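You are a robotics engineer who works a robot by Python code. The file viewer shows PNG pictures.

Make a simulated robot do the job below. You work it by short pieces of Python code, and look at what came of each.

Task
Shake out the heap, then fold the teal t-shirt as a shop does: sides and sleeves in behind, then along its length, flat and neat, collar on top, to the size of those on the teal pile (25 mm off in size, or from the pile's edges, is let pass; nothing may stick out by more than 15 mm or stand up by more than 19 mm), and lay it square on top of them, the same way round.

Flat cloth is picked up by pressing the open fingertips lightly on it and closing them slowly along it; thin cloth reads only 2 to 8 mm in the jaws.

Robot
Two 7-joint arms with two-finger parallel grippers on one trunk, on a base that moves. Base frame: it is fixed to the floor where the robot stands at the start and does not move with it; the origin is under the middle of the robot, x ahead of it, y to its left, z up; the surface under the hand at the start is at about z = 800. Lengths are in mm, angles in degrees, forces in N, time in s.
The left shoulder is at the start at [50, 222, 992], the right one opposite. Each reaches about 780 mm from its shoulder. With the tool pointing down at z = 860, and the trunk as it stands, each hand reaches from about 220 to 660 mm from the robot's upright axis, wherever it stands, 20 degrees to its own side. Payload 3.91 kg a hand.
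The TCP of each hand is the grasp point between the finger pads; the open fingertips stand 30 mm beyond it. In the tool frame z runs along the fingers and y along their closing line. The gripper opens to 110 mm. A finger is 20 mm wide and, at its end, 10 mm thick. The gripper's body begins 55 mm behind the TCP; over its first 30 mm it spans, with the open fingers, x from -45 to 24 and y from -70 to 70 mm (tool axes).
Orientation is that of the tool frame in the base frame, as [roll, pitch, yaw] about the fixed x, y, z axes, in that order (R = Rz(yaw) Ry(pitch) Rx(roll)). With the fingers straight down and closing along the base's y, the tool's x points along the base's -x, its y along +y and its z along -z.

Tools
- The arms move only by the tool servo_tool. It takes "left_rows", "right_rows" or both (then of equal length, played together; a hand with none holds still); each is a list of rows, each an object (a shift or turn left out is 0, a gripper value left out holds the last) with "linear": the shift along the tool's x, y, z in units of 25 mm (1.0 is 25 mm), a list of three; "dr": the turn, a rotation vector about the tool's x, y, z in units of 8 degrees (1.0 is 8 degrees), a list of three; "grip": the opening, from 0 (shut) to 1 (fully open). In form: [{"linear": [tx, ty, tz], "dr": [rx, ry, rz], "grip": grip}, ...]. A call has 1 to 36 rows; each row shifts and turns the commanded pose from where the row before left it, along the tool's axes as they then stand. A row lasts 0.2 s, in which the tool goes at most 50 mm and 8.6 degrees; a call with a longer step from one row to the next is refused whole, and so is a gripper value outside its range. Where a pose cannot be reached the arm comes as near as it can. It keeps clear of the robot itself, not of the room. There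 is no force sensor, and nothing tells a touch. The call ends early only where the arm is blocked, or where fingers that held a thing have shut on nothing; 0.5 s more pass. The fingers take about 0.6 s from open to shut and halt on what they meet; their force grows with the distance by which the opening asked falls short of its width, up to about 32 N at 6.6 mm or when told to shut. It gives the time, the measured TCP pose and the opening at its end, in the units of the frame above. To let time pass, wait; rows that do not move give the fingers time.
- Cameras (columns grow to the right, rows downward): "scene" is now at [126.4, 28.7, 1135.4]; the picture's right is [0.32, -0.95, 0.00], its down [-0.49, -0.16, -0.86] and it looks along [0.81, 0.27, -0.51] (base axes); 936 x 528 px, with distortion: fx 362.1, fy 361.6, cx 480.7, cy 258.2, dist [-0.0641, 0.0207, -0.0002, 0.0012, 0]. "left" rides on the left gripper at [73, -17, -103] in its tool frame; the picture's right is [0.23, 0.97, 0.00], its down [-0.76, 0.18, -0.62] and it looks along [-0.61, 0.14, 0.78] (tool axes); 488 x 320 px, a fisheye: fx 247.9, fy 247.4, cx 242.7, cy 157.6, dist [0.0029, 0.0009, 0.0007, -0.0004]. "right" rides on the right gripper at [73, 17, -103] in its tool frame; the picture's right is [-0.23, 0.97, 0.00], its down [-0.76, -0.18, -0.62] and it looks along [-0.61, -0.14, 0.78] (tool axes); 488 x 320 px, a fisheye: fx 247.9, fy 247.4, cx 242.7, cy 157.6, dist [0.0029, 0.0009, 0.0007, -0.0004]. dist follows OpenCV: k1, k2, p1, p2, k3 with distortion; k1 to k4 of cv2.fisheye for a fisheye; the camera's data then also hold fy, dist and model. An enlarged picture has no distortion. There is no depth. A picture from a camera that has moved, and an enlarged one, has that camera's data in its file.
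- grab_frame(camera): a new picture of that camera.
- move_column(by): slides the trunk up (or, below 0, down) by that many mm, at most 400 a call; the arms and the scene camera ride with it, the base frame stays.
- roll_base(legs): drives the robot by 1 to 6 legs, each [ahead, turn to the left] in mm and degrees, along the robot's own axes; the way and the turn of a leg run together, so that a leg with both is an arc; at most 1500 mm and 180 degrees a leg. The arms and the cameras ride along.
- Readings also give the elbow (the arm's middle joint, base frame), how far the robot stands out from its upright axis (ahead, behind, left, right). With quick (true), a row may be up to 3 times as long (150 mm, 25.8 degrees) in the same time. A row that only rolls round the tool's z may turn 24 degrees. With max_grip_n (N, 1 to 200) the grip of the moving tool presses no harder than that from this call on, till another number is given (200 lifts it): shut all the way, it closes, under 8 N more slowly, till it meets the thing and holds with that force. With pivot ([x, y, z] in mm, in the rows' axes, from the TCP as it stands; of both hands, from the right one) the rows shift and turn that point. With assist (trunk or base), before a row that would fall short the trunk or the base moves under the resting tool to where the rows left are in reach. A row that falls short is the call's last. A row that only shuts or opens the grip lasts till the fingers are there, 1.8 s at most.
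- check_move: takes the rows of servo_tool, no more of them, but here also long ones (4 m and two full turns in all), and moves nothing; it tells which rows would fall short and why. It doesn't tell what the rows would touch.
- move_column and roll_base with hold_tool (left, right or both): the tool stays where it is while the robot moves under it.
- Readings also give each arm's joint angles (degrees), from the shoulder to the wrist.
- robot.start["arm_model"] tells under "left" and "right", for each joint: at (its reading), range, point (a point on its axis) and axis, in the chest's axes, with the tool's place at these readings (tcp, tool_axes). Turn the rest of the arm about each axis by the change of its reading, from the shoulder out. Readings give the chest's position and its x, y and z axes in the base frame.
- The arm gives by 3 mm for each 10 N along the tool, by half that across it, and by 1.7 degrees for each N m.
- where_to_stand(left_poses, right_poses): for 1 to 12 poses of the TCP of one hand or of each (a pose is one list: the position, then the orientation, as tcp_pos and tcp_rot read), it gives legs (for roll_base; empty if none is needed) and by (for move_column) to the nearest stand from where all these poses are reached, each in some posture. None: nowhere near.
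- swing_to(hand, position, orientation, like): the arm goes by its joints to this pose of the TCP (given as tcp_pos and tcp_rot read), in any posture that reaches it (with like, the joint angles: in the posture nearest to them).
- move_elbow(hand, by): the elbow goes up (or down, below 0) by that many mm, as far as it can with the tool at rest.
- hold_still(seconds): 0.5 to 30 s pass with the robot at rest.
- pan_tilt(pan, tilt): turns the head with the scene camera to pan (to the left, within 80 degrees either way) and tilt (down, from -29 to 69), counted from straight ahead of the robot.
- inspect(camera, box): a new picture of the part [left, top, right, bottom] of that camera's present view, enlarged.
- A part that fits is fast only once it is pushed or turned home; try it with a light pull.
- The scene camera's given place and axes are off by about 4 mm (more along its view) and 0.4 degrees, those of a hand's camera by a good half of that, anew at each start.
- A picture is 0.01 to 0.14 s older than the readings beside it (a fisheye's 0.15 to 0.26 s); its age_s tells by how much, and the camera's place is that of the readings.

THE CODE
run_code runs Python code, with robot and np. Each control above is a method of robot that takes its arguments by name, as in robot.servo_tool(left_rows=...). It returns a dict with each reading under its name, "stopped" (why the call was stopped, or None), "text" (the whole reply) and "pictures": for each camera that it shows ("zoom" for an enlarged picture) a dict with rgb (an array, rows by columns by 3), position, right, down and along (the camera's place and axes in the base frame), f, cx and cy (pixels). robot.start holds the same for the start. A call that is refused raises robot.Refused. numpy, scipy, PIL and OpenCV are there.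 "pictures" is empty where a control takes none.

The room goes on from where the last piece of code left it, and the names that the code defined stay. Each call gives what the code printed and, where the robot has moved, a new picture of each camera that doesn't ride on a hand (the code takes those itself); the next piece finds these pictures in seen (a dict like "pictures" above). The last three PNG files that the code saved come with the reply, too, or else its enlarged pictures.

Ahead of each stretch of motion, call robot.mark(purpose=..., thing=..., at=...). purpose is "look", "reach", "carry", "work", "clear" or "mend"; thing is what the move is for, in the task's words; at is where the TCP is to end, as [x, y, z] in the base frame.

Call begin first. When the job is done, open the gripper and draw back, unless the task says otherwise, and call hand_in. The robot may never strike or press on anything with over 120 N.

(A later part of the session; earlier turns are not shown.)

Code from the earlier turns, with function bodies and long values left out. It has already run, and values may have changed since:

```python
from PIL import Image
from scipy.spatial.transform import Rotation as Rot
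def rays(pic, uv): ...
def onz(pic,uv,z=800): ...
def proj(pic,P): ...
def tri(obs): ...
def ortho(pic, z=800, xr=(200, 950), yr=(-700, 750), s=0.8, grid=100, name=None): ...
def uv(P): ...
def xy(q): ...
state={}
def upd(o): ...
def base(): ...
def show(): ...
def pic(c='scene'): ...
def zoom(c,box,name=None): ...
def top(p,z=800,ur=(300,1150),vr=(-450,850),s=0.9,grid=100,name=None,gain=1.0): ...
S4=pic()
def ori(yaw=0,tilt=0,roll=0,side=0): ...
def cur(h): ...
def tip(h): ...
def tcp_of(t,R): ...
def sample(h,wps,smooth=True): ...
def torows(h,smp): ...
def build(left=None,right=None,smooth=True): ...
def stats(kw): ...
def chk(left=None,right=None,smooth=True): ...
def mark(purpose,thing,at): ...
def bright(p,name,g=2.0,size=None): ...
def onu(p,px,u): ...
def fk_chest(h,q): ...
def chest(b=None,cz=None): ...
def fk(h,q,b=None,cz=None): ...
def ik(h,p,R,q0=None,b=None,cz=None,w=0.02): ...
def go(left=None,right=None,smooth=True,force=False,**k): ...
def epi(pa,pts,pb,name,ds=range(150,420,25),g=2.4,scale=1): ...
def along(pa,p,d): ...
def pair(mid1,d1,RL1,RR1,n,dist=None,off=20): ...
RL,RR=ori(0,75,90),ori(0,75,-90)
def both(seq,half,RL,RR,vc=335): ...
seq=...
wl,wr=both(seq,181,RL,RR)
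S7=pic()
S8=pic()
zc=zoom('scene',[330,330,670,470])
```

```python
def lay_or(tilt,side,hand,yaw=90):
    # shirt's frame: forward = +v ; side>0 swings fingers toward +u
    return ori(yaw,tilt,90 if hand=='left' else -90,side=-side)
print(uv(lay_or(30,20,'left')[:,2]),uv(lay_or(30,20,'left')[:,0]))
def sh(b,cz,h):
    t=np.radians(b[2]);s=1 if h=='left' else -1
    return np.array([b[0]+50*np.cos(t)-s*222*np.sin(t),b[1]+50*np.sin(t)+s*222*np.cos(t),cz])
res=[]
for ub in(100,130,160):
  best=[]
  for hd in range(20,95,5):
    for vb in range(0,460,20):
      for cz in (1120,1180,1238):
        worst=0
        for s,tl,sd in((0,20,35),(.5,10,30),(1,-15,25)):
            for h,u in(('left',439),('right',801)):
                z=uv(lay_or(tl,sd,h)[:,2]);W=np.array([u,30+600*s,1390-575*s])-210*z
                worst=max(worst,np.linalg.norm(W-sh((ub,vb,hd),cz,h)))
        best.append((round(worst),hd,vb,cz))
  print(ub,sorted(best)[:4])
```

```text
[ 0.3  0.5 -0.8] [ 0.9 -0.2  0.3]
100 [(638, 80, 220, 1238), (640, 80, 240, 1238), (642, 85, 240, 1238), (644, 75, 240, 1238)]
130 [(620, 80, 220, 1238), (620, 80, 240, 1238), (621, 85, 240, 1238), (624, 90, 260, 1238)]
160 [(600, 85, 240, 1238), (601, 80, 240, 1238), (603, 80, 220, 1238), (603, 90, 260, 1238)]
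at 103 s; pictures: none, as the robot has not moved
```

```python
def rf(p,b=None):
    if b is None: b=base()
    t=np.radians(b[2]);return np.array([b[0]+p[0]*np.cos(t)-p[1]*np.sin(t),b[1]+p[0]*np.sin(t)+p[1]*np.cos(t),p[2]])
def gp(g,R,off=20): return np.array(g,float)-off*uv(R[:,2])
def laywp(seq,yc,half=178):
    hd=base()[2];wl=[];wr=[]
    for n,x,z,tl,sl,sr in seq:
        A=ori(hd,tl,90,-sl);B=ori(hd,tl,-90,-sr)
        wl.append((n,gp(rf([x,yc+half,z]),A),A));wr.append((n,gp(rf([x,yc-half,z]),B),B))
    return wl,wr
for seq in ([(14,330,1440,25,40,40),(10,420,1200,20,35,30),(10,470,1000,20,30,25)],
            [(14,280,1440,10,45,45),(10,400,1200,15,35,30),(10,480,1000,25,30,25)],
            [(14,330,1440,25,40,20),(10,420,1200,20,35,20),(10,440,830,10,30,20)]):
    wl,wr=laywp(seq,-485);chk(wl,wr)
    for h,w in(('left',wl),('right',wr)):
        q=None
        for n,p,R in w:
            q,e=ik(h,p,R,q);print(h,q,round(e,1))
```

```text
{'left_rows': (34, 58, np.float64(4.5)), 'right_rows': (34, 58, np.float64(4.5))}
left hand would fall short: row 9, 10, 11, 12, 13, 14, 15, 16, 17, 18, 19, 20, 21, 22, 23, 24, 25, 26, 27, 28, 29, 30, 31, 32, 33, 34 (row 9: the arm would meet the robot's body; short by 23.0 mm and 3.0 degrees; no clear posture reaches the last pose from here; it does with the base 100.0 mm ahead and 0.0 to the left; it does with the tool turned by [-14.0, -6.0, 1.0] degrees about the base axes; with assist the robot looks for a place from which the rows are in reach)
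left [148.2 -20.  -89.9  48.2 -45.9  61.2 -20.1] 11.5
left [111.5 -20.  -90.2  61.9 -82.8  54.5  -9.8] 4.5
left [  78.   -20.   -90.    56.6 -114.7   49.1  -13.8] 21.6
right [ 167.    68.3 -117.5   67.3 -124.2  108.  -110.4] 0.0
right [ 148.1   82.8 -129.5   79.9 -115.3   87.   -93.5] 0.0
right [ 115.4   75.1 -136.4   69.7 -103.5   51.4  -82.3] 0.0
{'left_rows': (34, 61, np.float64(5.5)), 'right_rows': (34, 60, np.float64(5.6))}
left hand would fall short: row 7, 8, 9, 10, 11, 12, 13, 14, 15, 16, 17, 18, 31, 32, 33, 34 (row 7: the arm would meet the robot's body; short by 22.0 mm and 3.0 degrees; no clear posture reaches the last pose from here; it does with the base 100.0 mm ahead and 0.0 to the left; it does with the tool turned by [-14.0, -6.0, 0.0] degrees about the base axes; with assist the robot looks for a place from which the rows are in reach)
right hand would fall short: row 9, 10, 11, 12, 13, 14, 15, 16, 17, 18 (row 9: joint 1, 6 at its end (1 is at the shoulder); short by 35.0 mm and 6.0 degrees; another posture of the arm reaches the last pose; with assist the robot looks for a place from which the rows are in reach)
left [149.1 -20.  -89.2  47.3 -32.   63.4 -15.8] 1.8
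left [112.7 -20.  -90.2  62.5 -77.2  55.3  -8.9] 3.9
left [  77.   -20.   -90.    57.  -121.3   48.3  -12.5] 21.0
right [ 167.    67.5 -118.3   66.  -133.2  112.  -124.2] 26.9
right [ 148.9   83.5 -128.7   80.5 -116.3   92.7  -96.7] 0.0
right [ 114.7   76.3 -135.9   70.9 -105.8   46.6  -78.8] 0.0
{'left_rows': (34, 58, np.float64(4.5)), 'right_rows': (34, 59, np.float64(3.8))}
left hand would fall short: row 9, 10, 11, 12, 13, 14, 15, 16, 17, 18, 19, 20, 21, 22, 30, 31, 32, 33, 34 (row 9: the arm would meet the robot's body; short by 23.0 mm and 3.0 degrees; no clear posture reaches the last pose from here; it does with the base 100.0 mm ahead and 0.0 to the left and the trunk moved by -150.0; with assist the robot looks for a place from which the rows are in reach)
left [148.2 -20.  -89.9  48.2 -45.9  61.2 -20.1] 11.5
left [111.5 -20.  -90.2  61.9 -82.8  54.5  -9.8] 4.5
left [  55.2  -20.   -90.    45.9 -121.    37.7  -23.3] 41.5
right [ 162.6   58.7 -113.5   38.7 -109.3  109.7 -123.2] 0.0
right [ 144.8   81.3 -124.5   71.2 -104.9   87.6 -101.5] 0.0
right [  75.8   61.8 -124.3   45.7  -81.3   38.   -96.5] 0.0
at 103 s; pictures: scene
```

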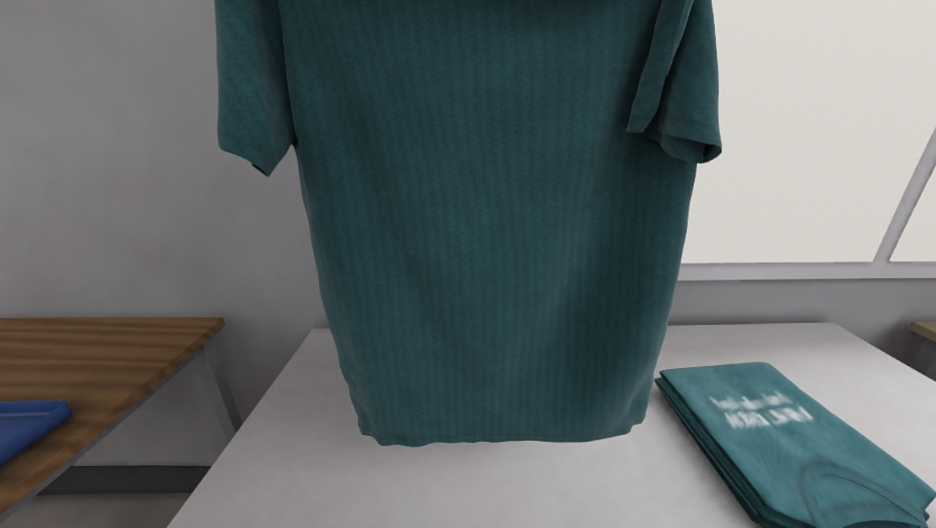

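```python
def plan_seq(h,poses,b,cz,q0):
    q=q0;out=[]
    for g,R in poses:
        q,e=ik(h,gp(g,R),R,q,b,cz);el=fk(h,q,b,cz)[2]
        t=np.radians(b[2]);loc=lambda p:np.array([(p[0]-b[0])*np.cos(t)+(p[1]-b[1])*np.sin(t),-(p[0]-b[0])*np.sin(t)+(p[1]-b[1])*np.cos(t),p[2]])
        print(' ',h,np.round(q),'err',round(e,1),'elb',np.round(loc(el[3])),'wr',np.round(loc(el[5])))
    return q
ub,vb=165,150
uL,uR=430,786
A=[(90,1390,0,10,40),(230,1250,10,10,40),(360,1100,20,15,40)]
B=[(360,1100,20,25,35),(520,950,15,25,35),(680,825,10,25,30)]
for th1,th2 in((20,65),):
  for h,u,k in(('left',uL,3),('right',uR,4)):
    q=plan_seq(h,[([u,a[0],a[1]],lay_or(a[2],a[k],h)) for a in A],(ub,vb,th1),1238,None)
    q=plan_seq(h,[([u,a[0],a[1]],lay_or(a[2],a[k],h)) for a in B],(ub,vb,th2),1130,q)
```

```text
left [158. -13. -90.  61. -32. 101.  62.] err 0.0 elb [ 157.  136. 1503.] wr [ 194. -134. 1597.]
  left [ 152.    8. -101.  107.  -43.   83.   66.] err 0.0 elb [ 194.  246. 1498.] wr [ 230.  -37. 1454.]
  left [ 143.   16. -122.  135.  -77.   66.   80.] err 0.0 elb [ 231.  290. 1465.] wr [ 246.   60. 1291.]
  left [142.  -5. -96. 106. -74.  63.  43.] err 0.0 elb [ 234.  177. 1361.] wr [ 206.  -98. 1279.]
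  left [ 119.    4. -119.  102.  -94.   44.   33.] err 0.0 elb [ 316.  228. 1266.] wr [ 365.  -24. 1134.]
  left [  90.    9. -116.   64.  -83.   40.  -11.] err 0.0 elb [ 347.  249. 1123.] wr [ 525.   50. 1012.]
  right [ 137.   35. -104.   72.  -90.   91. -128.] err 0.0 elb [ 227. -375. 1423.] wr [ 436. -223. 1551.]
  right [ 122.   26. -105.   82.  -98.   75. -100.] err 0.0 elb [ 287. -335. 1380.] wr [ 475. -117. 1408.]
  right [ 103.    9. -109.   70. -114.   58.  -79.] err 0.0 elb [ 341. -250. 1299.] wr [ 510.  -21. 1251.]
  right [ 122.   81.  -99.  110. -114.   93.  -85.] err 0.0 elb [ 107. -513. 1162.] wr [ 349. -390. 1262.]
  right [  98.   51. -104.   83. -122.   75.  -72.] err 0.0 elb [ 250. -443. 1152.] wr [ 507. -316. 1116.]
  right [  77.    8.  -92.    8. -117.   51. -101.] err 34.7 elb [ 340. -242. 1065.] wr [ 621. -260. 1001.]
at 103 s; pictures: none, as the robot has not moved
```

```python
mark('carry','the teal t-shirt',[610,100,1560])
upd(robot.roll_base(legs=[[0,-83],[190,0],[0,98]]))
show()
def pair_chk(*a,**k):
    wl,wr=pair(*a,**k);chk(wl,wr,False);return wl,wr
wl,wr=pair_chk([555,110,1440],[-356,0,0],lay_or(-15,15,'left'),lay_or(10,45,'right'),26)
```

```text
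left uvz [ 521.8  439.3 1568.7] rot [-105.0, -0.2, -89.4] gap 2.6 q [151.6, 38.3, -96.2, 86.9, -100.4, 75.7, -38.9] elb [ 174.8  559.8 1453. ]
right uvz [ 611.1   87.9 1569.1] rot [105.2, 0.0, 90.3] gap 2.6 q [150.7, 35.6, -95.2, 85.7, -100.4, 75.5, -38.4] elb [ 366.1 -187.  1458. ]
base [104.4 139.6  13.5] chest z 1237.6 t 112.3 out [510.0, 290.0, 460.0, 440.0] head [-0.1, 22.0]
{'left_rows': (26, 19, np.float64(5.1)), 'right_rows': (26, 9, np.float64(3.8))}
every row is in reach
at 112 s; pictures: scene
```

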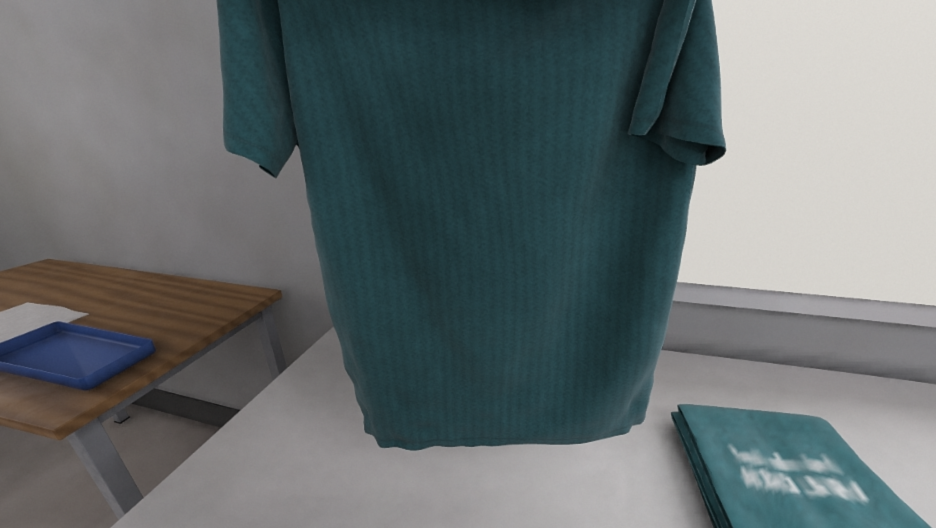

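```python
wl,wr=pair([552,90,1445],[-354,0,0],lay_or(-15,15,'left'),lay_or(10,45,'right'),26)
mark('carry','the teal t-shirt',wr[-1][1])
go(wl,wr,smooth=False)
L9=pic('left');bright(L9,'a.png',1.4,(976,640))
R9=pic('right');bright(R9,'b.png',1.4,(976,640))
```

```text
NOT MOVED: left hand would fall short: row 21, 22, 23, 24, 25, 26 (row 21: the arm would meet the robot's body; short by 14.0 mm and 4.0 degrees; another posture of the arm reaches the last pose; with assist the robot looks for a place from which the rows are in reach)
Traceback (most recent call last):
  File "code38", line 4, in <module>
    go(wl,wr,smooth=False)
    ~~^^^^^^^^^^^^^^^^^^^^
  File "code16", line 30, in go
    print('NOT MOVED:',t);raise RuntimeError('reach')
                          ^^^^^^^^^^^^^^^^^^^^^^^^^^^
RuntimeError: reach
at 113 s; pictures: scene
```

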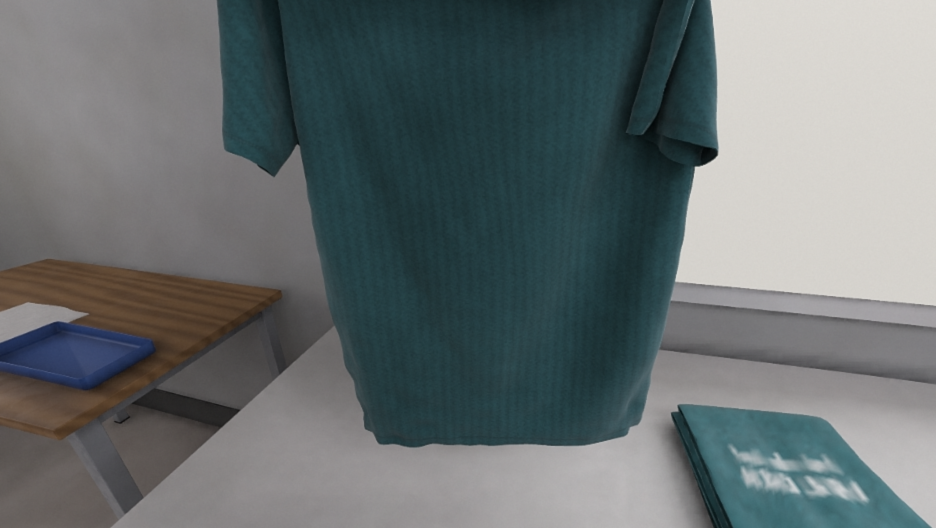

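```python
wl,wr=pair([556,108,1440],[-354,0,0],lay_or(-22,12,'left'),lay_or(10,45,'right'),26)
mark('carry','the teal t-shirt',wr[-1][1])
go(wl,wr,smooth=False)
L9=pic('left');bright(L9,'a.png',1.4,(976,640))
R9=pic('right');bright(R9,'b.png',1.4,(976,640))
```

```text
left uvz [ 374.   115.2 1458.8] rot [157.5, -10.9, -9.3] gap 2.6 q [152.5, 7.8, -86.4, 73.5, -32.5, 88.4, 69.6] elb [ 227.3  419.4 1502. ]
right uvz [ 718.4  105.9 1453.3] rot [165.7, 44.0, 155.9] gap 2.6 q [134.9, 22.0, -98.5, 56.6, -88.0, 83.7, -128.4] elb [ 425.3 -106.3 1435. ]
base [104.4 139.6  13.5] chest z 1237.6 t 118.6 out [620.0, 290.0, 300.0, 380.0] head [-0.1, 22.0]
at 119 s; pictures: scene, a.png, b.png
```

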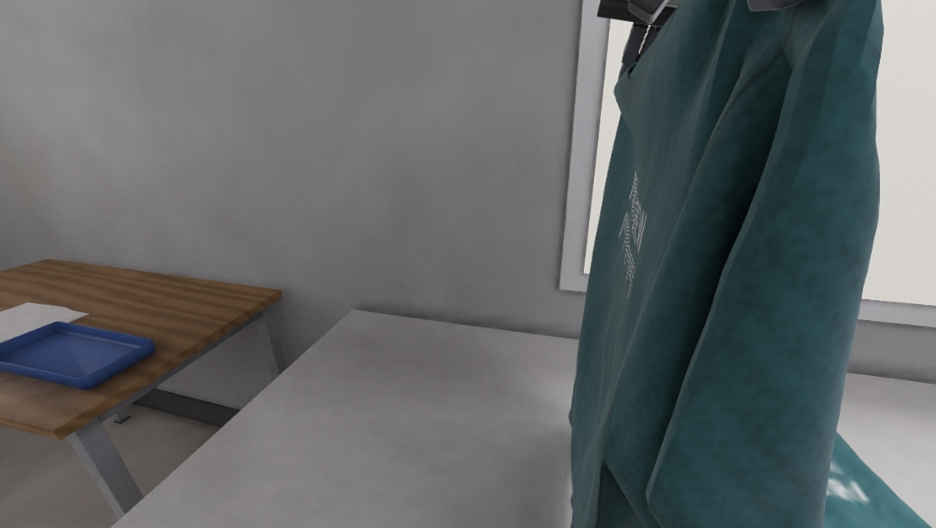

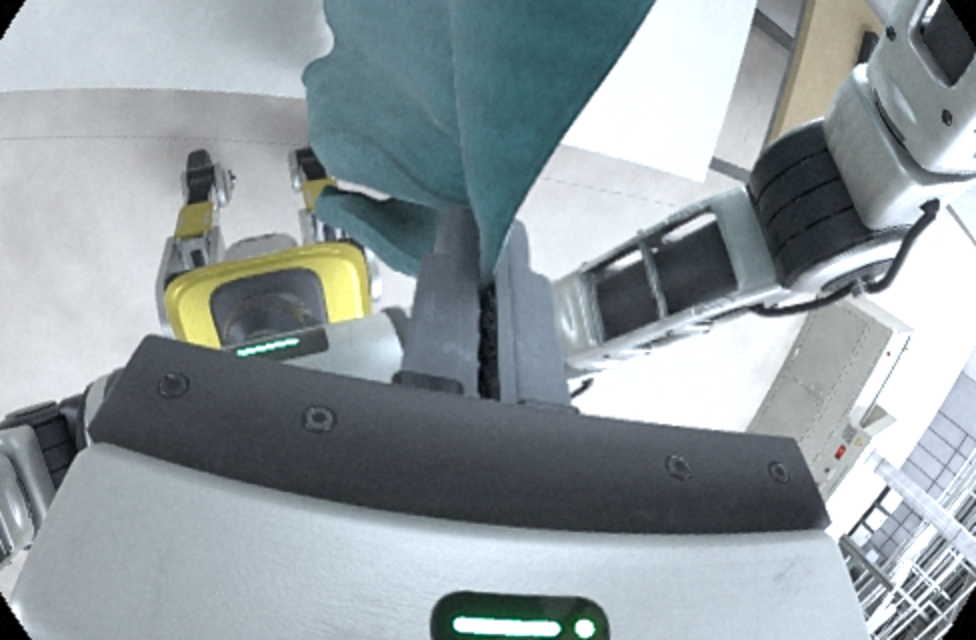

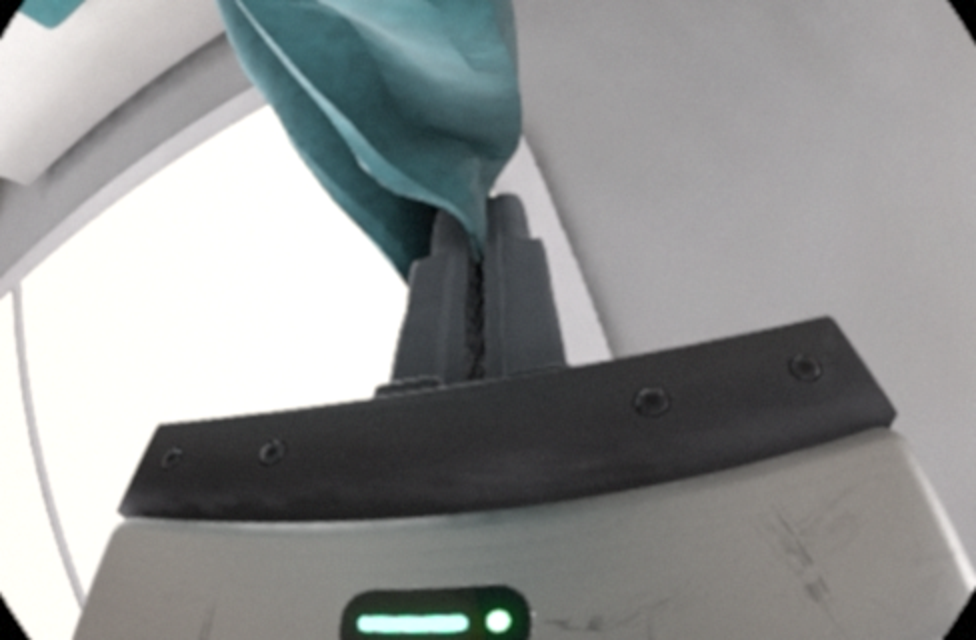

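```python
zb=zoom('left',[60,55,210,195]);bright(zb,'a.png',1.3,(976,976))
def loc(p,b=None):
    if b is None:b=base()
    p=np.array(p,float).reshape(-1,3);t=np.radians(b[2])
    return np.stack([(p[:,0]-b[0])*np.cos(t)+(p[:,1]-b[1])*np.sin(t),-(p[:,0]-b[0])*np.sin(t)+(p[:,1]-b[1])*np.cos(t),p[:,2]],1)
print(loc(uv(L9['position'])))
for nm,px in dict(hipFL=[170/2,285/2],hipFR=[360/2,245/2],hipF=[265/2,252/2],legL=[158/2,300/2],wheelL=[200/2,152/2],kneeL=[192/2,208/2],nose=[262/2,234/2],led=[268/2,347/2]).items():
    print(nm,[np.round(loc(uv(onz(L9,[px],z)))[0][:2]) for z in (100,500,700,800,900,1000,1100,1240)])
print(uv(onz(L9,[[20/2,91/2],[290/2,99/2]],798)))
```

```text
[[ 318.7  -40.7 1558.3]]
hipFL [array([-311.,  362.]), array([-138.,  251.]), array([-52., 196.]), array([ -9., 169.]), array([ 34., 141.]), array([ 78., 113.]), array([121.,  86.]), array([181.,  47.])]
hipFR [array([-309., -265.]), array([-137., -203.]), array([ -51., -173.]), array([  -8., -157.]), array([  35., -142.]), array([  78., -127.]), array([ 121., -111.]), array([182., -90.])]
hipF [array([-271.,   37.]), array([-110.,   16.]), array([-29.,   5.]), array([12., -0.]), array([52., -6.]), array([ 93., -11.]), array([133., -16.]), array([190., -24.])]
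legL [array([-351.,  416.]), array([-168.,  291.]), array([-76., 228.]), array([-30., 197.]), array([ 16., 166.]), array([ 62., 134.]), array([108., 103.]), array([172.,  59.])]
wheelL [array([ 73., 176.]), array([140., 117.]), array([174.,  87.]), array([191.,  72.]), array([208.,  57.]), array([224.,  42.]), array([241.,  27.]), array([265.,   7.])]
kneeL [array([-86., 231.]), array([ 25., 157.]), array([ 81., 119.]), array([108., 101.]), array([136.,  82.]), array([164.,  63.]), array([192.,  45.]), array([230.,  19.])]
nose [array([-211.,   36.]), array([-66.,  15.]), array([7., 4.]), array([43., -1.]), array([79., -6.]), array([116., -11.]), array([152., -17.]), array([203., -24.])]
led [array([-612.,   99.]), array([-357.,   61.]), array([-229.,   42.]), array([-165.,   32.]), array([-101.,   22.]), array([-38.,  13.]), array([26.,  3.]), array([116., -10.])]
[[366.4 555.7 798. ]
 [359.8 127.4 798. ]]
at 121 s; pictures: a.png
```

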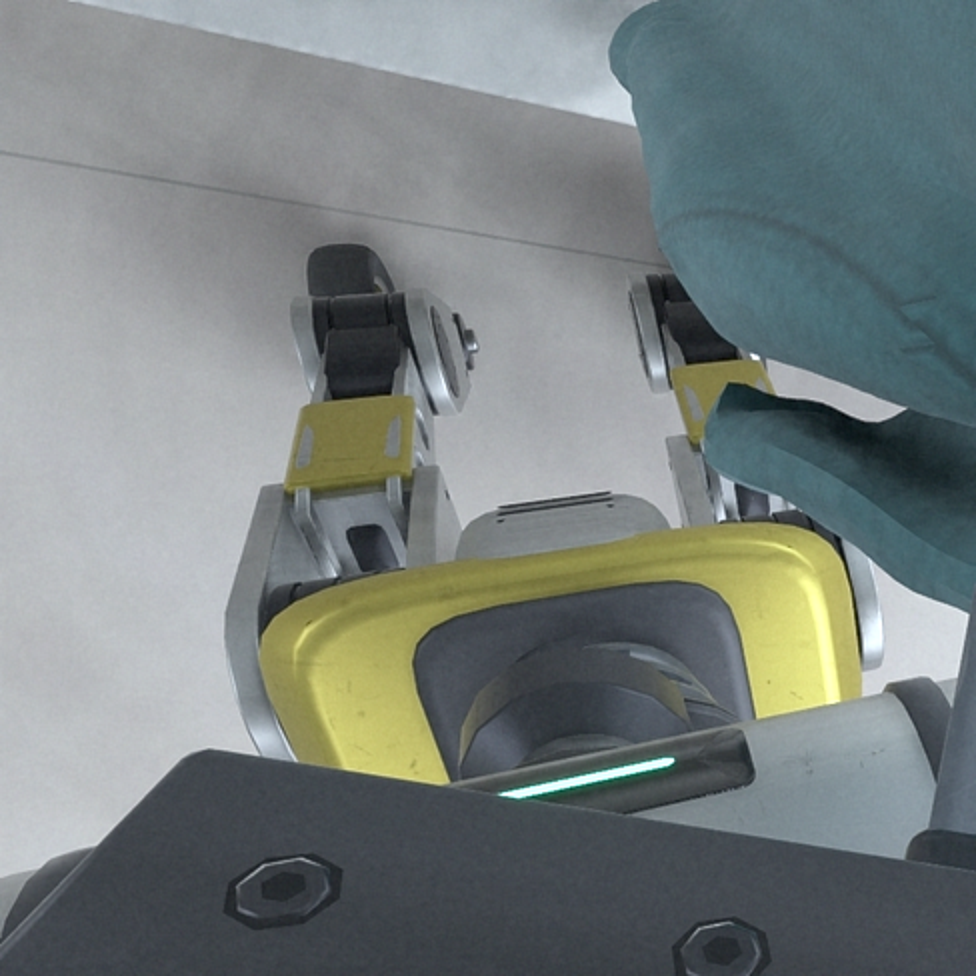

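```python
def equiv(p,R,b,cz):
    """pose seen from stand b, chest cz -> the same pose relative to the present stand"""
    b0=base();l=loc(p,b)[0];l[2]+=state['chest position'][2]-cz
    return rf(l,b0),Rot.from_euler('z',b0[2]-b[2],degrees=True).as_matrix()@R
def chk_plan(plan):
    w={'left':[],'right':[]}
    for n,b,cz,pl,pr in plan:
        for h,pp in(('left',pl),('right',pr)):
            w[h].append((n,)+equiv(pp[0],pp[1],b,cz))
    chk(w['left'],w['right'],False)
    for h in w:
        q=None
        for n,p,R in w[h]:
            q,e=ik(h,p,R,q);W=fk(h,q)[2];print(' ',h,np.round(q),round(e,1),'ext',round(np.linalg.norm(W[5]-W[1])))
uL,uR=422,776
def LP(v,z,tl,sl,tr,sr):
    A=lay_or(tl,sl,'left');B=lay_or(tr,sr,'right')
    return (gp([uL,v,z],A),A),(gp([uR,v,z],B),B)
b1=base();b2=np.array([130,157,45]);b3=np.array([145,205,72])
plan=[(2,b1,1238)+LP(110,1400,-20,12,10,50),(3,b1,1238)+LP(320,1190,-5,12,15,52),
      (4,b2,1238)+LP(320,1190,-5,12,15,52),(3,b2,1238)+LP(510,1020,5,20,20,50),
      (3,b2,1090)+LP(510,1020,5,20,20,50),(4,b3,1090)+LP(510,1020,5,20,20,50),(3,b3,1090)+LP(700,825,15,25,20,40)]
chk_plan(plan)
```

```text
{'left_rows': (22, 98, np.float64(7.9)), 'right_rows': (22, 99, np.float64(7.9))}
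every row is in reach
  left [148.   7. -90.  75. -37.  85.  66.] 0.0 ext 488
  left [ 138.   40. -110.  122.  -60.   74.   62.] 0.0 ext 320
  left [129.   7. -97. 101. -57.  70.  46.] 0.0 ext 402
  left [ 114.   24. -122.  109.  -94.   50.   40.] 0.0 ext 371
  left [ 126.   28. -109.  104.  -73.   67.   27.] 0.0 ext 392
  left [121.  -4. -98.  86. -69.  65.  17.] 0.0 ext 454
  left [  96.   -2. -117.   66.  -88.   42.   -3.] 0.0 ext 513
  right [ 130.   23. -101.   60.  -94.   74. -125.] 0.0 ext 527
  right [ 108.   -3. -109.   53. -113.   59.  -92.] 0.0 ext 542
  right [ 123.   52. -118.  105. -125.   79.  -72.] 0.0 ext 390
  right [  93.   16. -117.   60. -132.   61.  -59.] 0.0 ext 527
  right [ 107.   18. -110.   62. -121.   70.  -73.] 0.0 ext 522
  right [ 118.   75. -111.  108. -134.   91.  -68.] 0.0 ext 375
  right [  85.   36. -107.   51. -127.   59.  -67.] 0.0 ext 546
at 121 s; pictures: scene
```

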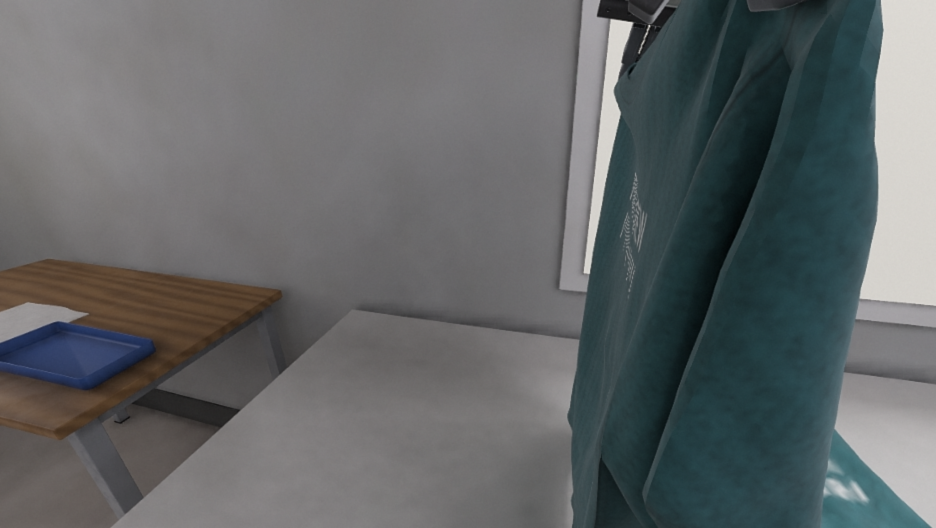

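```python
def W(seq):
    wl=[];wr=[]
    for s in seq:
        pl,pr=LP(*s[1:]);wl.append((s[0],)+pl);wr.append((s[0],)+pr)
    return wl,wr
upd(robot.pan_tilt(pan=-10,tilt=55))
wl,wr=W([(5,104,1412,-22,12,10,50),(4,140,1372,-18,12,10,50),(10,325,1195,-5,12,15,52)])
mark('work','lay the teal t-shirt flat',wr[-1][1])
go(wl,wr)
```

```text
left uvz [ 418.6  327.3 1214.4] rot [175.1, -11.8, -13.1] gap 2.6 q [138.7, 40.4, -109.6, 120.9, -59.9, 74.7, 60.2] elb [ 215.   580.3 1413. ]
right uvz [ 760.4  322.7 1207.3] rot [156.3, 49.6, 147.5] gap 2.6 q [109.4, -3.7, -110.5, 51.4, -110.4, 58.4, -92.0] elb [ 470.3   40.  1330. ]
base [104.4 139.7  13.5] chest z 1238.1 t 126.0 out [710.0, 290.0, 470.0, 290.0] head [-0.9, 25.2]
at 126 s; pictures: scene
```

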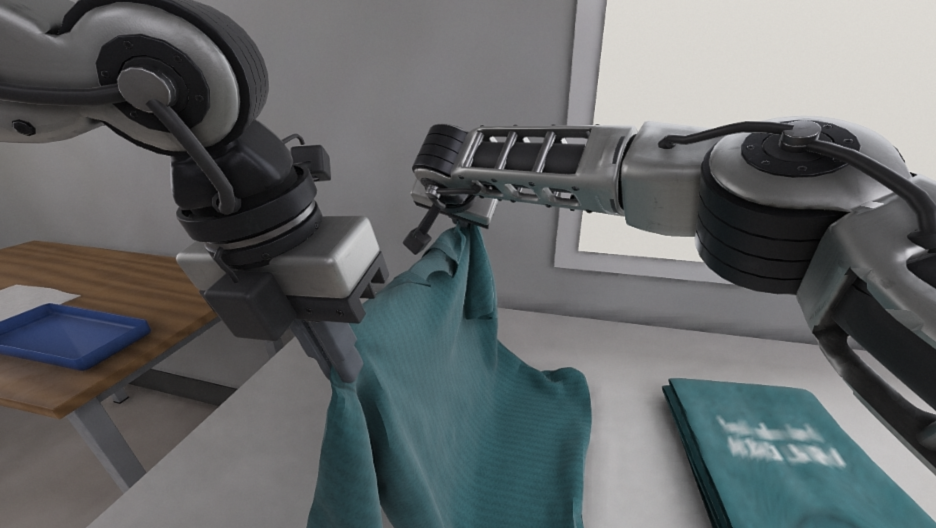

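```python
mark('work','lay the teal t-shirt flat',LP(510,1020,5,20,20,50)[1][0])
o=upd(robot.roll_base(legs=[[31,31.5]],hold_tool='both'));print(o['text'][:200]);show()
wl,wr=W([(11,520,1020,5,20,20,50)])
go(wl,wr)
o=upd(robot.pan_tilt(pan=-25,tilt=52));print(o['text'])
```

```text
t: 131.7
left_tcp_pos: [485.6, 215.8, 1214.9]
left_tcp_rot: [174.9, -11.8, -13.3]
left_finger_gap: 2.6
left_joint angles: [129.0, 7.7, -96.8, 100.5, -56.6, 70.9, 43.9]
left_elbow: [281.0, 473.0, 1423.
left uvz [ 419.   326.9 1214.9] rot [174.9, -11.8, -13.3] gap 2.6 q [129.0, 7.7, -96.8, 100.5, -56.6, 70.9, 43.9] elb [ 158.2  526.9 1423. ]
right uvz [ 761.   321.2 1207.6] rot [156.4, 49.4, 147.6] gap 2.6 q [129.2, 48.4, -125.8, 103.4, -121.1, 75.2, -70.1] elb [ 594.5    5.  1361. ]
base [131.5 154.1  45.1] chest z 1237.4 t 131.7 out [590.0, 290.0, 290.0, 510.0] head [-0.9, 25.2]
left uvz [ 415.2  518.  1038.8] rot [-174.8, -20.0, -15.7] gap 2.6 q [114.0, 25.1, -122.5, 108.2, -92.2, 49.2, 37.2] elb [ 110.3  607.7 1339. ]
right uvz [ 759.5  515.3 1031.9] rot [150.7, 46.1, 144.1] gap 2.6 q [94.7, 12.6, -121.9, 56.7, -126.9, 59.1, -58.6] elb [ 565.5  208.  1250. ]
base [131.5 154.1  45.1] chest z 1236.7 t 134.5 out [730.0, 290.0, 400.0, 350.0] head [-0.9, 25.2]
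t: 135.8
left_tcp_pos: [528.1, 401.8, 1038.8]
left_tcp_rot: [-174.8, -20.0, -15.7]
left_finger_gap: 2.6
left_joint angles: [114.0, 25.1, -122.5, 108.2, -92.2, 49.3, 37.2]
left_elbow: [255.0, 563.0, 1339.0]
right_tcp_pos: [861.8, 316.1, 1032.0]
right_tcp_rot: [150.6, 46.1, 144.1]
right_finger_gap: 2.6
right_joint angles: [94.8, 12.6, -121.9, 56.8, -126.9, 59.1, -58.6]
right_elbow: [599.0, 65.0, 1251.0]
trunk travel left (down, up): [-479.0, 3.0]
robot x, y, heading: [164.9, 117.7, 31.1]
stands out: [730.0, 290.0, 400.0, 350.0]
chest position: [164.7, 118.5, 1236.7]
chest axes: [[0.8552, 0.5183, -0.0001], [-0.5183, 0.8552, 0.0], [0.0001, 0.0, 1.0]]
head pan, tilt: [-25.0, 52.1]
at 136 s; pictures: scene
```

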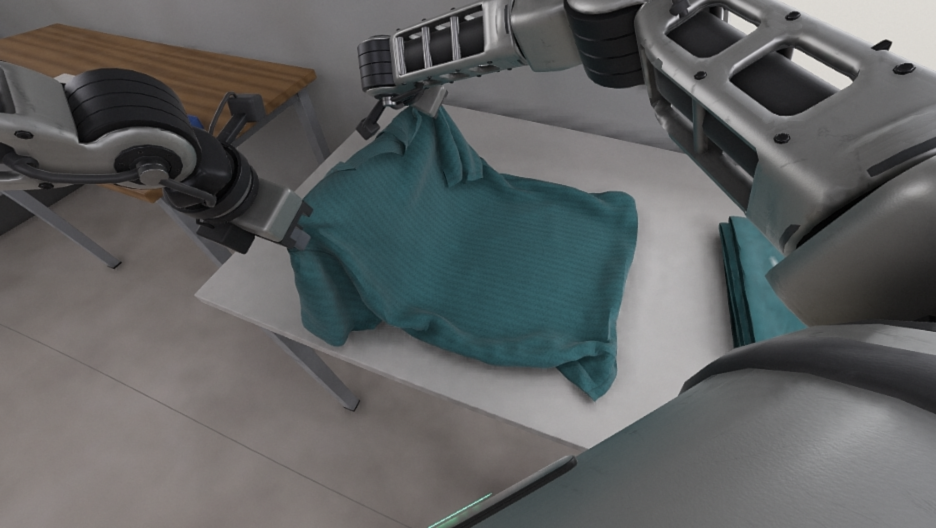

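```python
S9=pic();top(S9,z=803,ur=(300,1100),vr=(-200,850),s=1.1,name='a.png',gain=1.4)
zc=zoom('scene',[420,260,660,420]);bright(zc,'b.png',1.8)
```

```text
at 137 s; pictures: a.png, b.png
```

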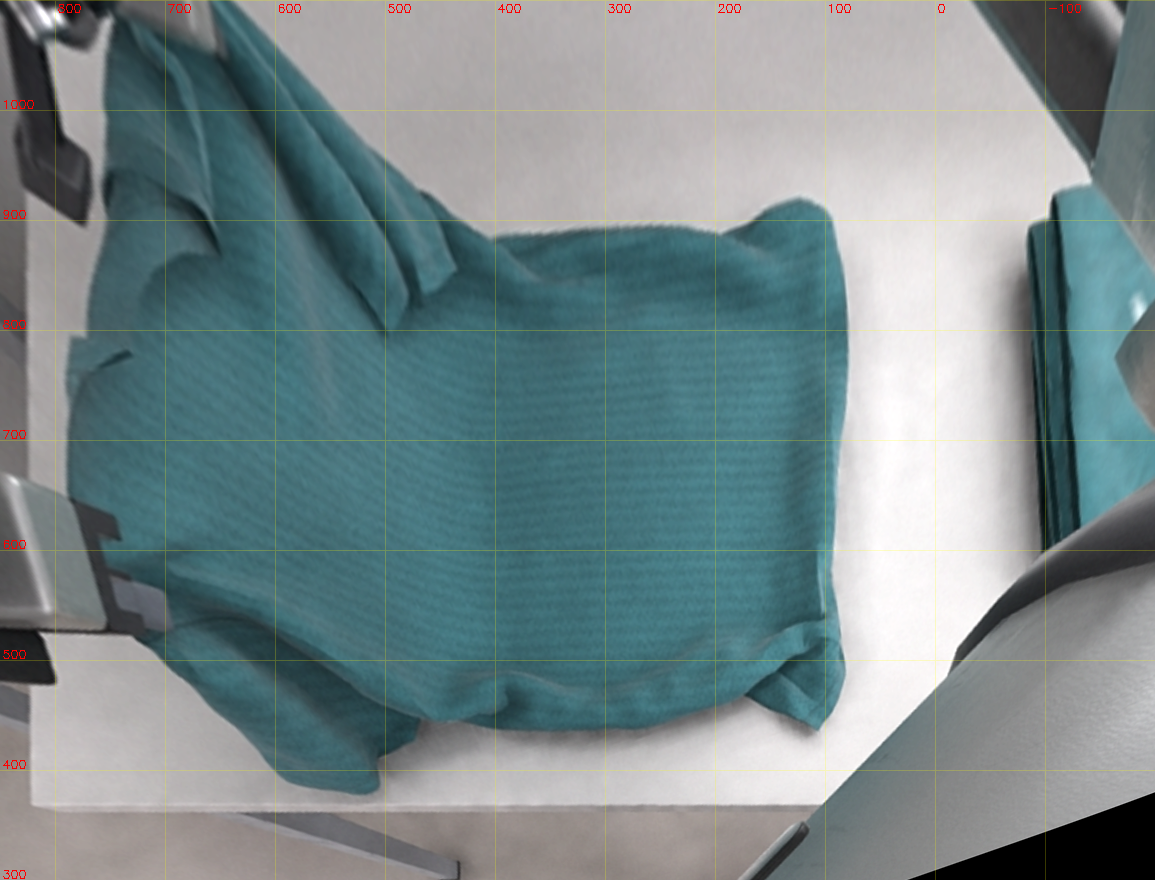

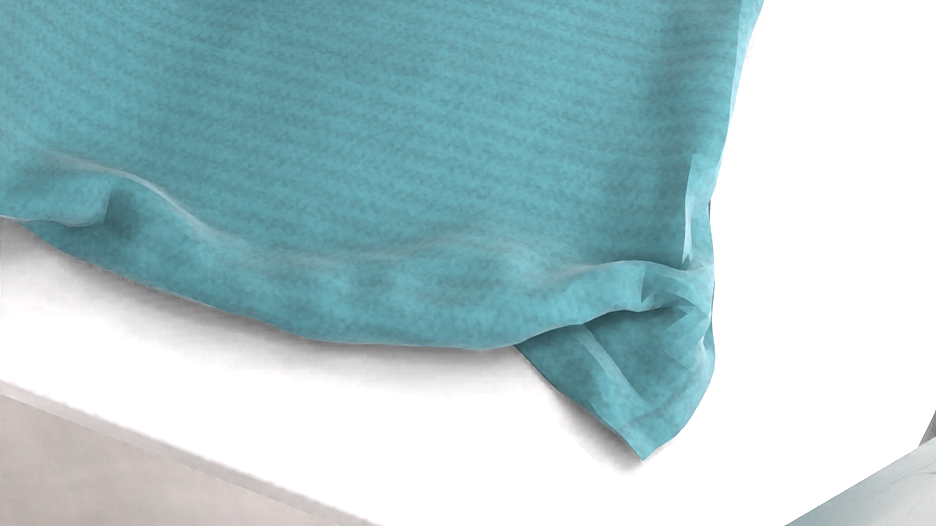

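```python
mark('work','lay the teal t-shirt flat',[780,720,845])
upd(robot.move_column(by=-165,hold_tool='both'));show()
upd(robot.roll_base(legs=[[0,22],[58,12]],hold_tool='both'));show()
uL,uR=452,808
wl,wr=W([(6,630,920,8,30,20,52),(6,715,845,10,35,20,52)])
chk(wl,wr)
```

```text
left uvz [ 415.5  517.8 1039.8] rot [-174.8, -20.0, -15.7] gap 2.6 q [128.3, 27.8, -109.9, 101.3, -69.5, 67.2, 22.9] elb [  75.1  587.6 1236. ]
right uvz [ 760.3  514.9 1033. ] rot [150.6, 46.1, 144.0] gap 2.6 q [110.7, 14.4, -116.5, 57.8, -113.9, 67.6, -74.6] elb [ 559.4  191.  1168. ]
base [131.5 154.1  45.1] chest z 1073.3 t 139.9 out [730.0, 290.0, 410.0, 350.0] head [-25.0, 52.1]
left uvz [ 415.2  517.3 1038.4] rot [-175.0, -20.0, -15.5] gap 2.6 q [122.3, -12.0, -95.0, 77.7, -64.3, 66.9, 8.8] elb [  62.2  523.6 1225. ]
right uvz [ 759.9  515.  1031.9] rot [150.9, 46.1, 144.4] gap 2.6 q [138.3, 86.4, -125.5, 112.8, -135.6, 96.0, -73.6] elb [ 671.7  195.3 1092. ]
base [151.4 206.   79.4] chest z 1073.3 t 146.0 out [450.0, 290.0, 290.0, 580.0] head [-25.0, 52.1]
{'left_rows': (12, 28, np.float64(1.7)), 'right_rows': (12, 29, np.float64(0.4))}
every row is in reach
at 146 s; pictures: scene
```

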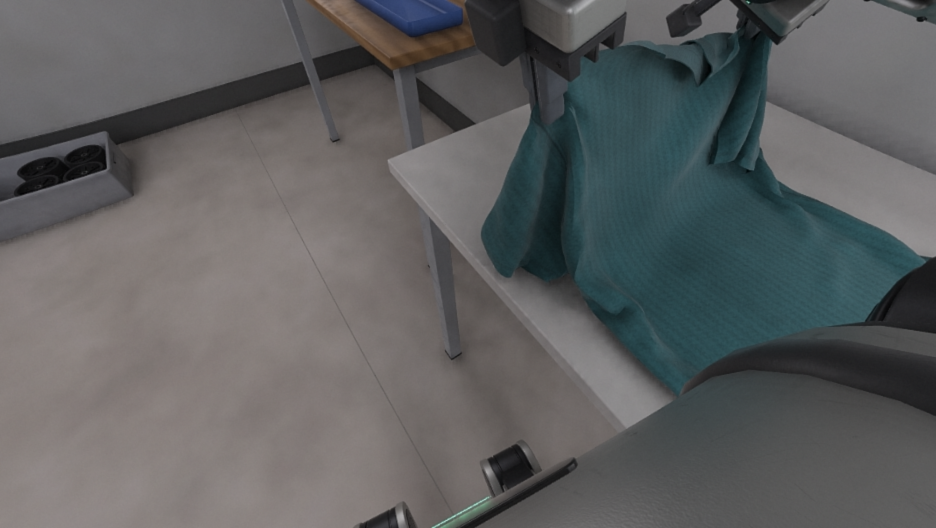

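```python
wl,wr=W([(6,640,935,5,33,15,52),(6,720,880,0,38,12,54)])
go(wl,wr)
upd(robot.pan_tilt(pan=-45,tilt=40))
S9=pic();top(S9,z=803,ur=(300,1100),vr=(-100,850),s=1.1,name='a.png',gain=1.4)
```

```text
left uvz [439.4 719.2 895.4] rot [-179.8, -37.9, -14.2] gap 2.6 q [88.3, -14.5, -94.6, 35.6, -65.8, 54.0, -37.2] elb [  81.8  560.4 1064. ]
right uvz [790.6 717.4 891.6] rot [160.1, 52.1, 150.2] gap 2.6 q [95.1, 40.0, -121.1, 50.0, -126.8, 68.4, -67.6] elb [ 594.   420.2 1084. ]
base [151.3 206.1  79.4] chest z 1073.7 t 150.3 out [660.0, 290.0, 290.0, 570.0] head [-25.0, 52.1]
at 152 s; pictures: scene, a.png
```

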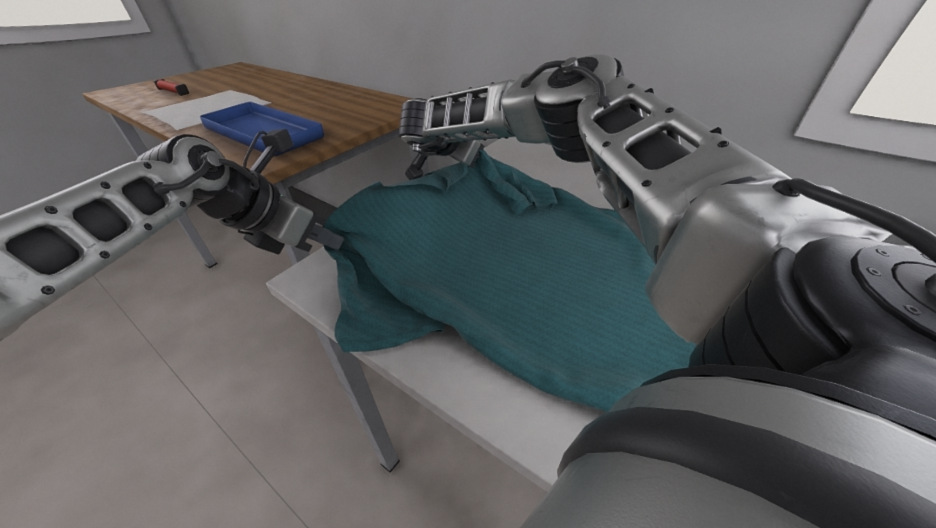

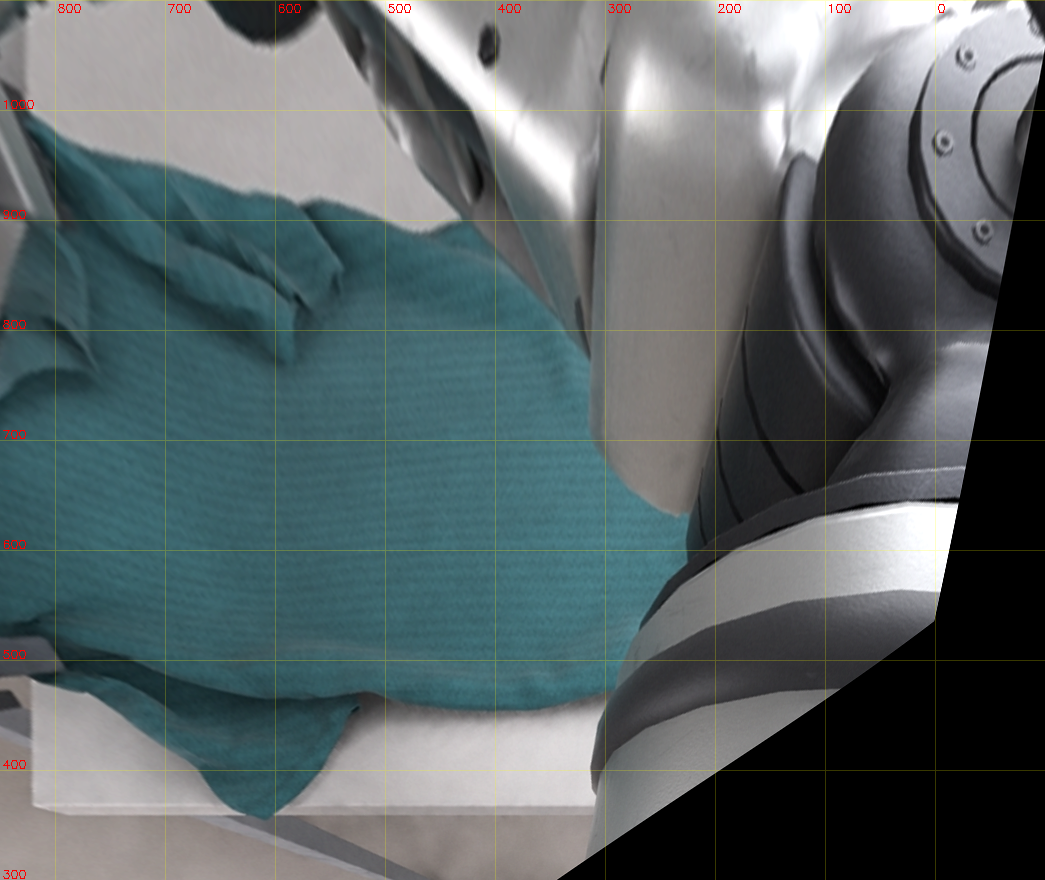

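```python
A=lay_or(-6,36,'left');B=lay_or(4,47,'right')
wl=[(4,gp([452,726,828],A),A),(2,None,None,.3),(1,None,None,.3),(3,gp([440,735,880],A),A,.3),(6,[400,640,1020],lay_or(0,25,'left'),.5)]
wr=[(4,gp([806,724,842],B),B),(2,None,None,.3),(1,None,None,.3),(3,gp([785,735,895],B),B,.3),(6,[680,600,1020],lay_or(0,30,'right'),.5)]
mark('clear','the teal t-shirt',wr[-1][1])
go(wl,wr)
S9=pic();top(S9,z=803,ur=(300,1100),vr=(-100,850),s=1.1,name='a.png',gain=1.4)
```

```text
NOT MOVED: left hand would fall short: row 3, 4 (row 3: joint 2 at its end (1 is at the shoulder); short by 9.0 mm and 1.0 degrees; another posture of the arm reaches the last pose; with assist the robot looks for a place from which the rows are in reach)
Traceback (most recent call last):
  File "code47", line 6, in <module>
    go(wl,wr)
    ~~^^^^^^^
  File "code16", line 30, in go
    print('NOT MOVED:',t);raise RuntimeError('reach')
                          ^^^^^^^^^^^^^^^^^^^^^^^^^^^
RuntimeError: reach
at 152 s; pictures: scene
```

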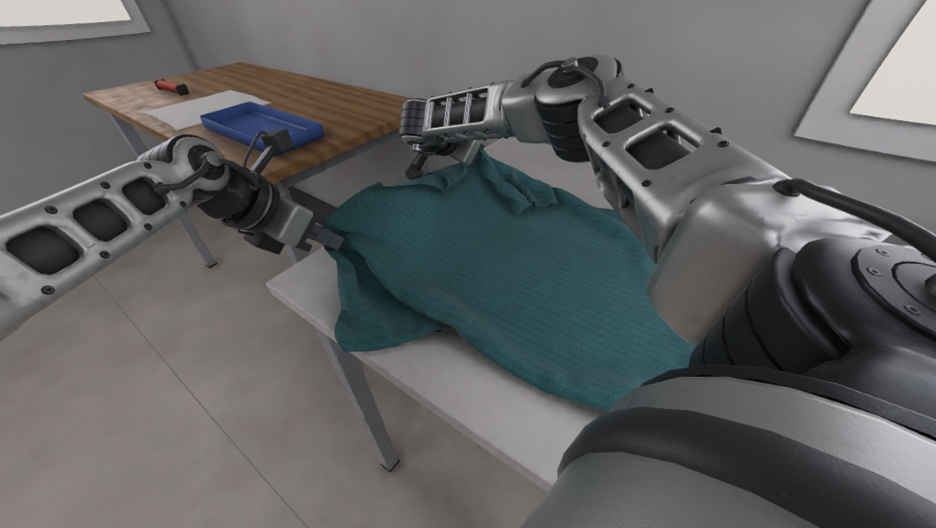

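```python
A=lay_or(2,43,'left');B=lay_or(4,47,'right')
wl=[(4,gp([450,724,828],A),A),(2,None,None,.3),(1,None,None,.3),(3,gp([430,730,880],A),A,.3),(10,rf([400,170,1080]),lay_or(0,10,'left'),.5)]
wr=[(4,gp([806,724,842],B),B),(2,None,None,.3),(1,None,None,.3),(3,gp([785,732,895],B),B,.3),(10,rf([380,-280,1080]),lay_or(0,10,'right'),.5)]
mark('clear','the teal t-shirt',wr[-1][1])
go(wl,wr)
S9=pic();top(S9,z=803,ur=(300,1100),vr=(-100,850),s=1.1,name='a.png',gain=1.4)
```

```text
Traceback (most recent call last):
  File "code48", line 6, in <module>
    go(wl,wr)
    ~~^^^^^^^
  File "code16", line 31, in go
    o=upd(robot.servo_tool(**kw,**k));show();return o
          ~~~~~~~~~~~~~~~~^^^^^^^^^^
Refused: row 18 steps farther than a row can; nothing moved
at 152 s; pictures: scene
```

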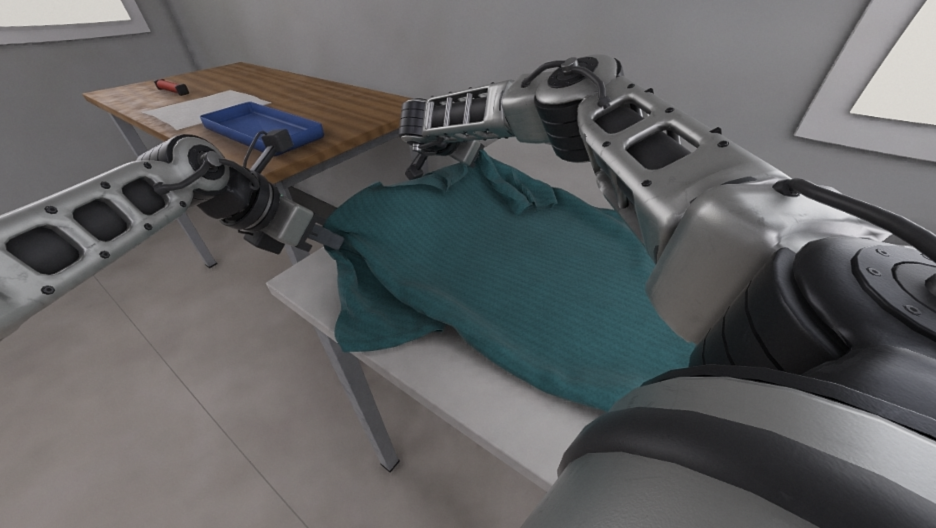

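```python
def build(left=None,right=None,smooth=True,lim=(48,8.3)):
    S={h:sample(h,w,smooth) for h,w in(('left',left),('right',right)) if w}
    n=max(len(v) for v in S.values())
    for v in S.values():
        while len(v)<n: v.append((v[-1][0],v[-1][1],None))
    out={h:[] for h in S};prev={h:cur(h) for h in S}
    for i in range(n):
        k=1
        for h in S:
            p,R=prev[h];q,RR,g=S[h][i]
            k=max(k,int(np.ceil(np.linalg.norm(q-p)/lim[0])),int(np.ceil(np.degrees(Rot.from_matrix(R.T@RR).magnitude())/lim[1])))
        for h in S:
            p,R=prev[h];q,RR,g=S[h][i];rv=Rot.from_matrix(R.T@RR).as_rotvec()
            for j in range(1,k+1): out[h].append((p+(q-p)*j/k,R@Rot.from_rotvec(rv*j/k).as_matrix(),g))
            prev[h]=(q,RR)
    return {h+'_rows':torows(h,v) for h,v in out.items()}
def go(left=None,right=None,smooth=True,force=False,**k):
    kw=build(left,right,smooth,(145,25) if k.get('quick') else (48,8.3))
    print(stats(kw))
    t=robot.check_move(**kw)['text']
    if 'every row is in reach' not in t and not force:
        print('NOT MOVED:',t);raise RuntimeError('reach')
    o=upd(robot.servo_tool(**kw,**k));show();return o
wl[-1]=(13,)+wl[-1][1:];wr[-1]=(13,)+wr[-1][1:]
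go(wl,wr)
S9=pic();top(S9,z=803,ur=(300,1100),vr=(-100,850),s=1.1,name='a.png',gain=1.4)
```

```text
{'left_rows': (23, 47, np.float64(2.5)), 'right_rows': (23, 44, np.float64(2.9))}
left uvz [  58.4  631.2 1080.3] rot [179.9, -10.1, -13.9] gap 54.6 q [125.4, 46.8, -97.5, 103.5, -58.4, 92.7, -20.8] elb [-228.9  512.9 1198. ]
right uvz [ 496.1  528.8 1078.9] rot [-180.0, 10.3, 165.9] gap 54.6 q [137.0, 55.8, -110.2, 108.3, -68.0, 107.2, -51.7] elb [ 630.5  302.5 1203. ]
base [151.4 206.2  79.4] chest z 1073.4 t 157.0 out [460.0, 290.0, 490.0, 530.0] head [-44.9, 40.1]
at 157 s; pictures: scene, a.png
```

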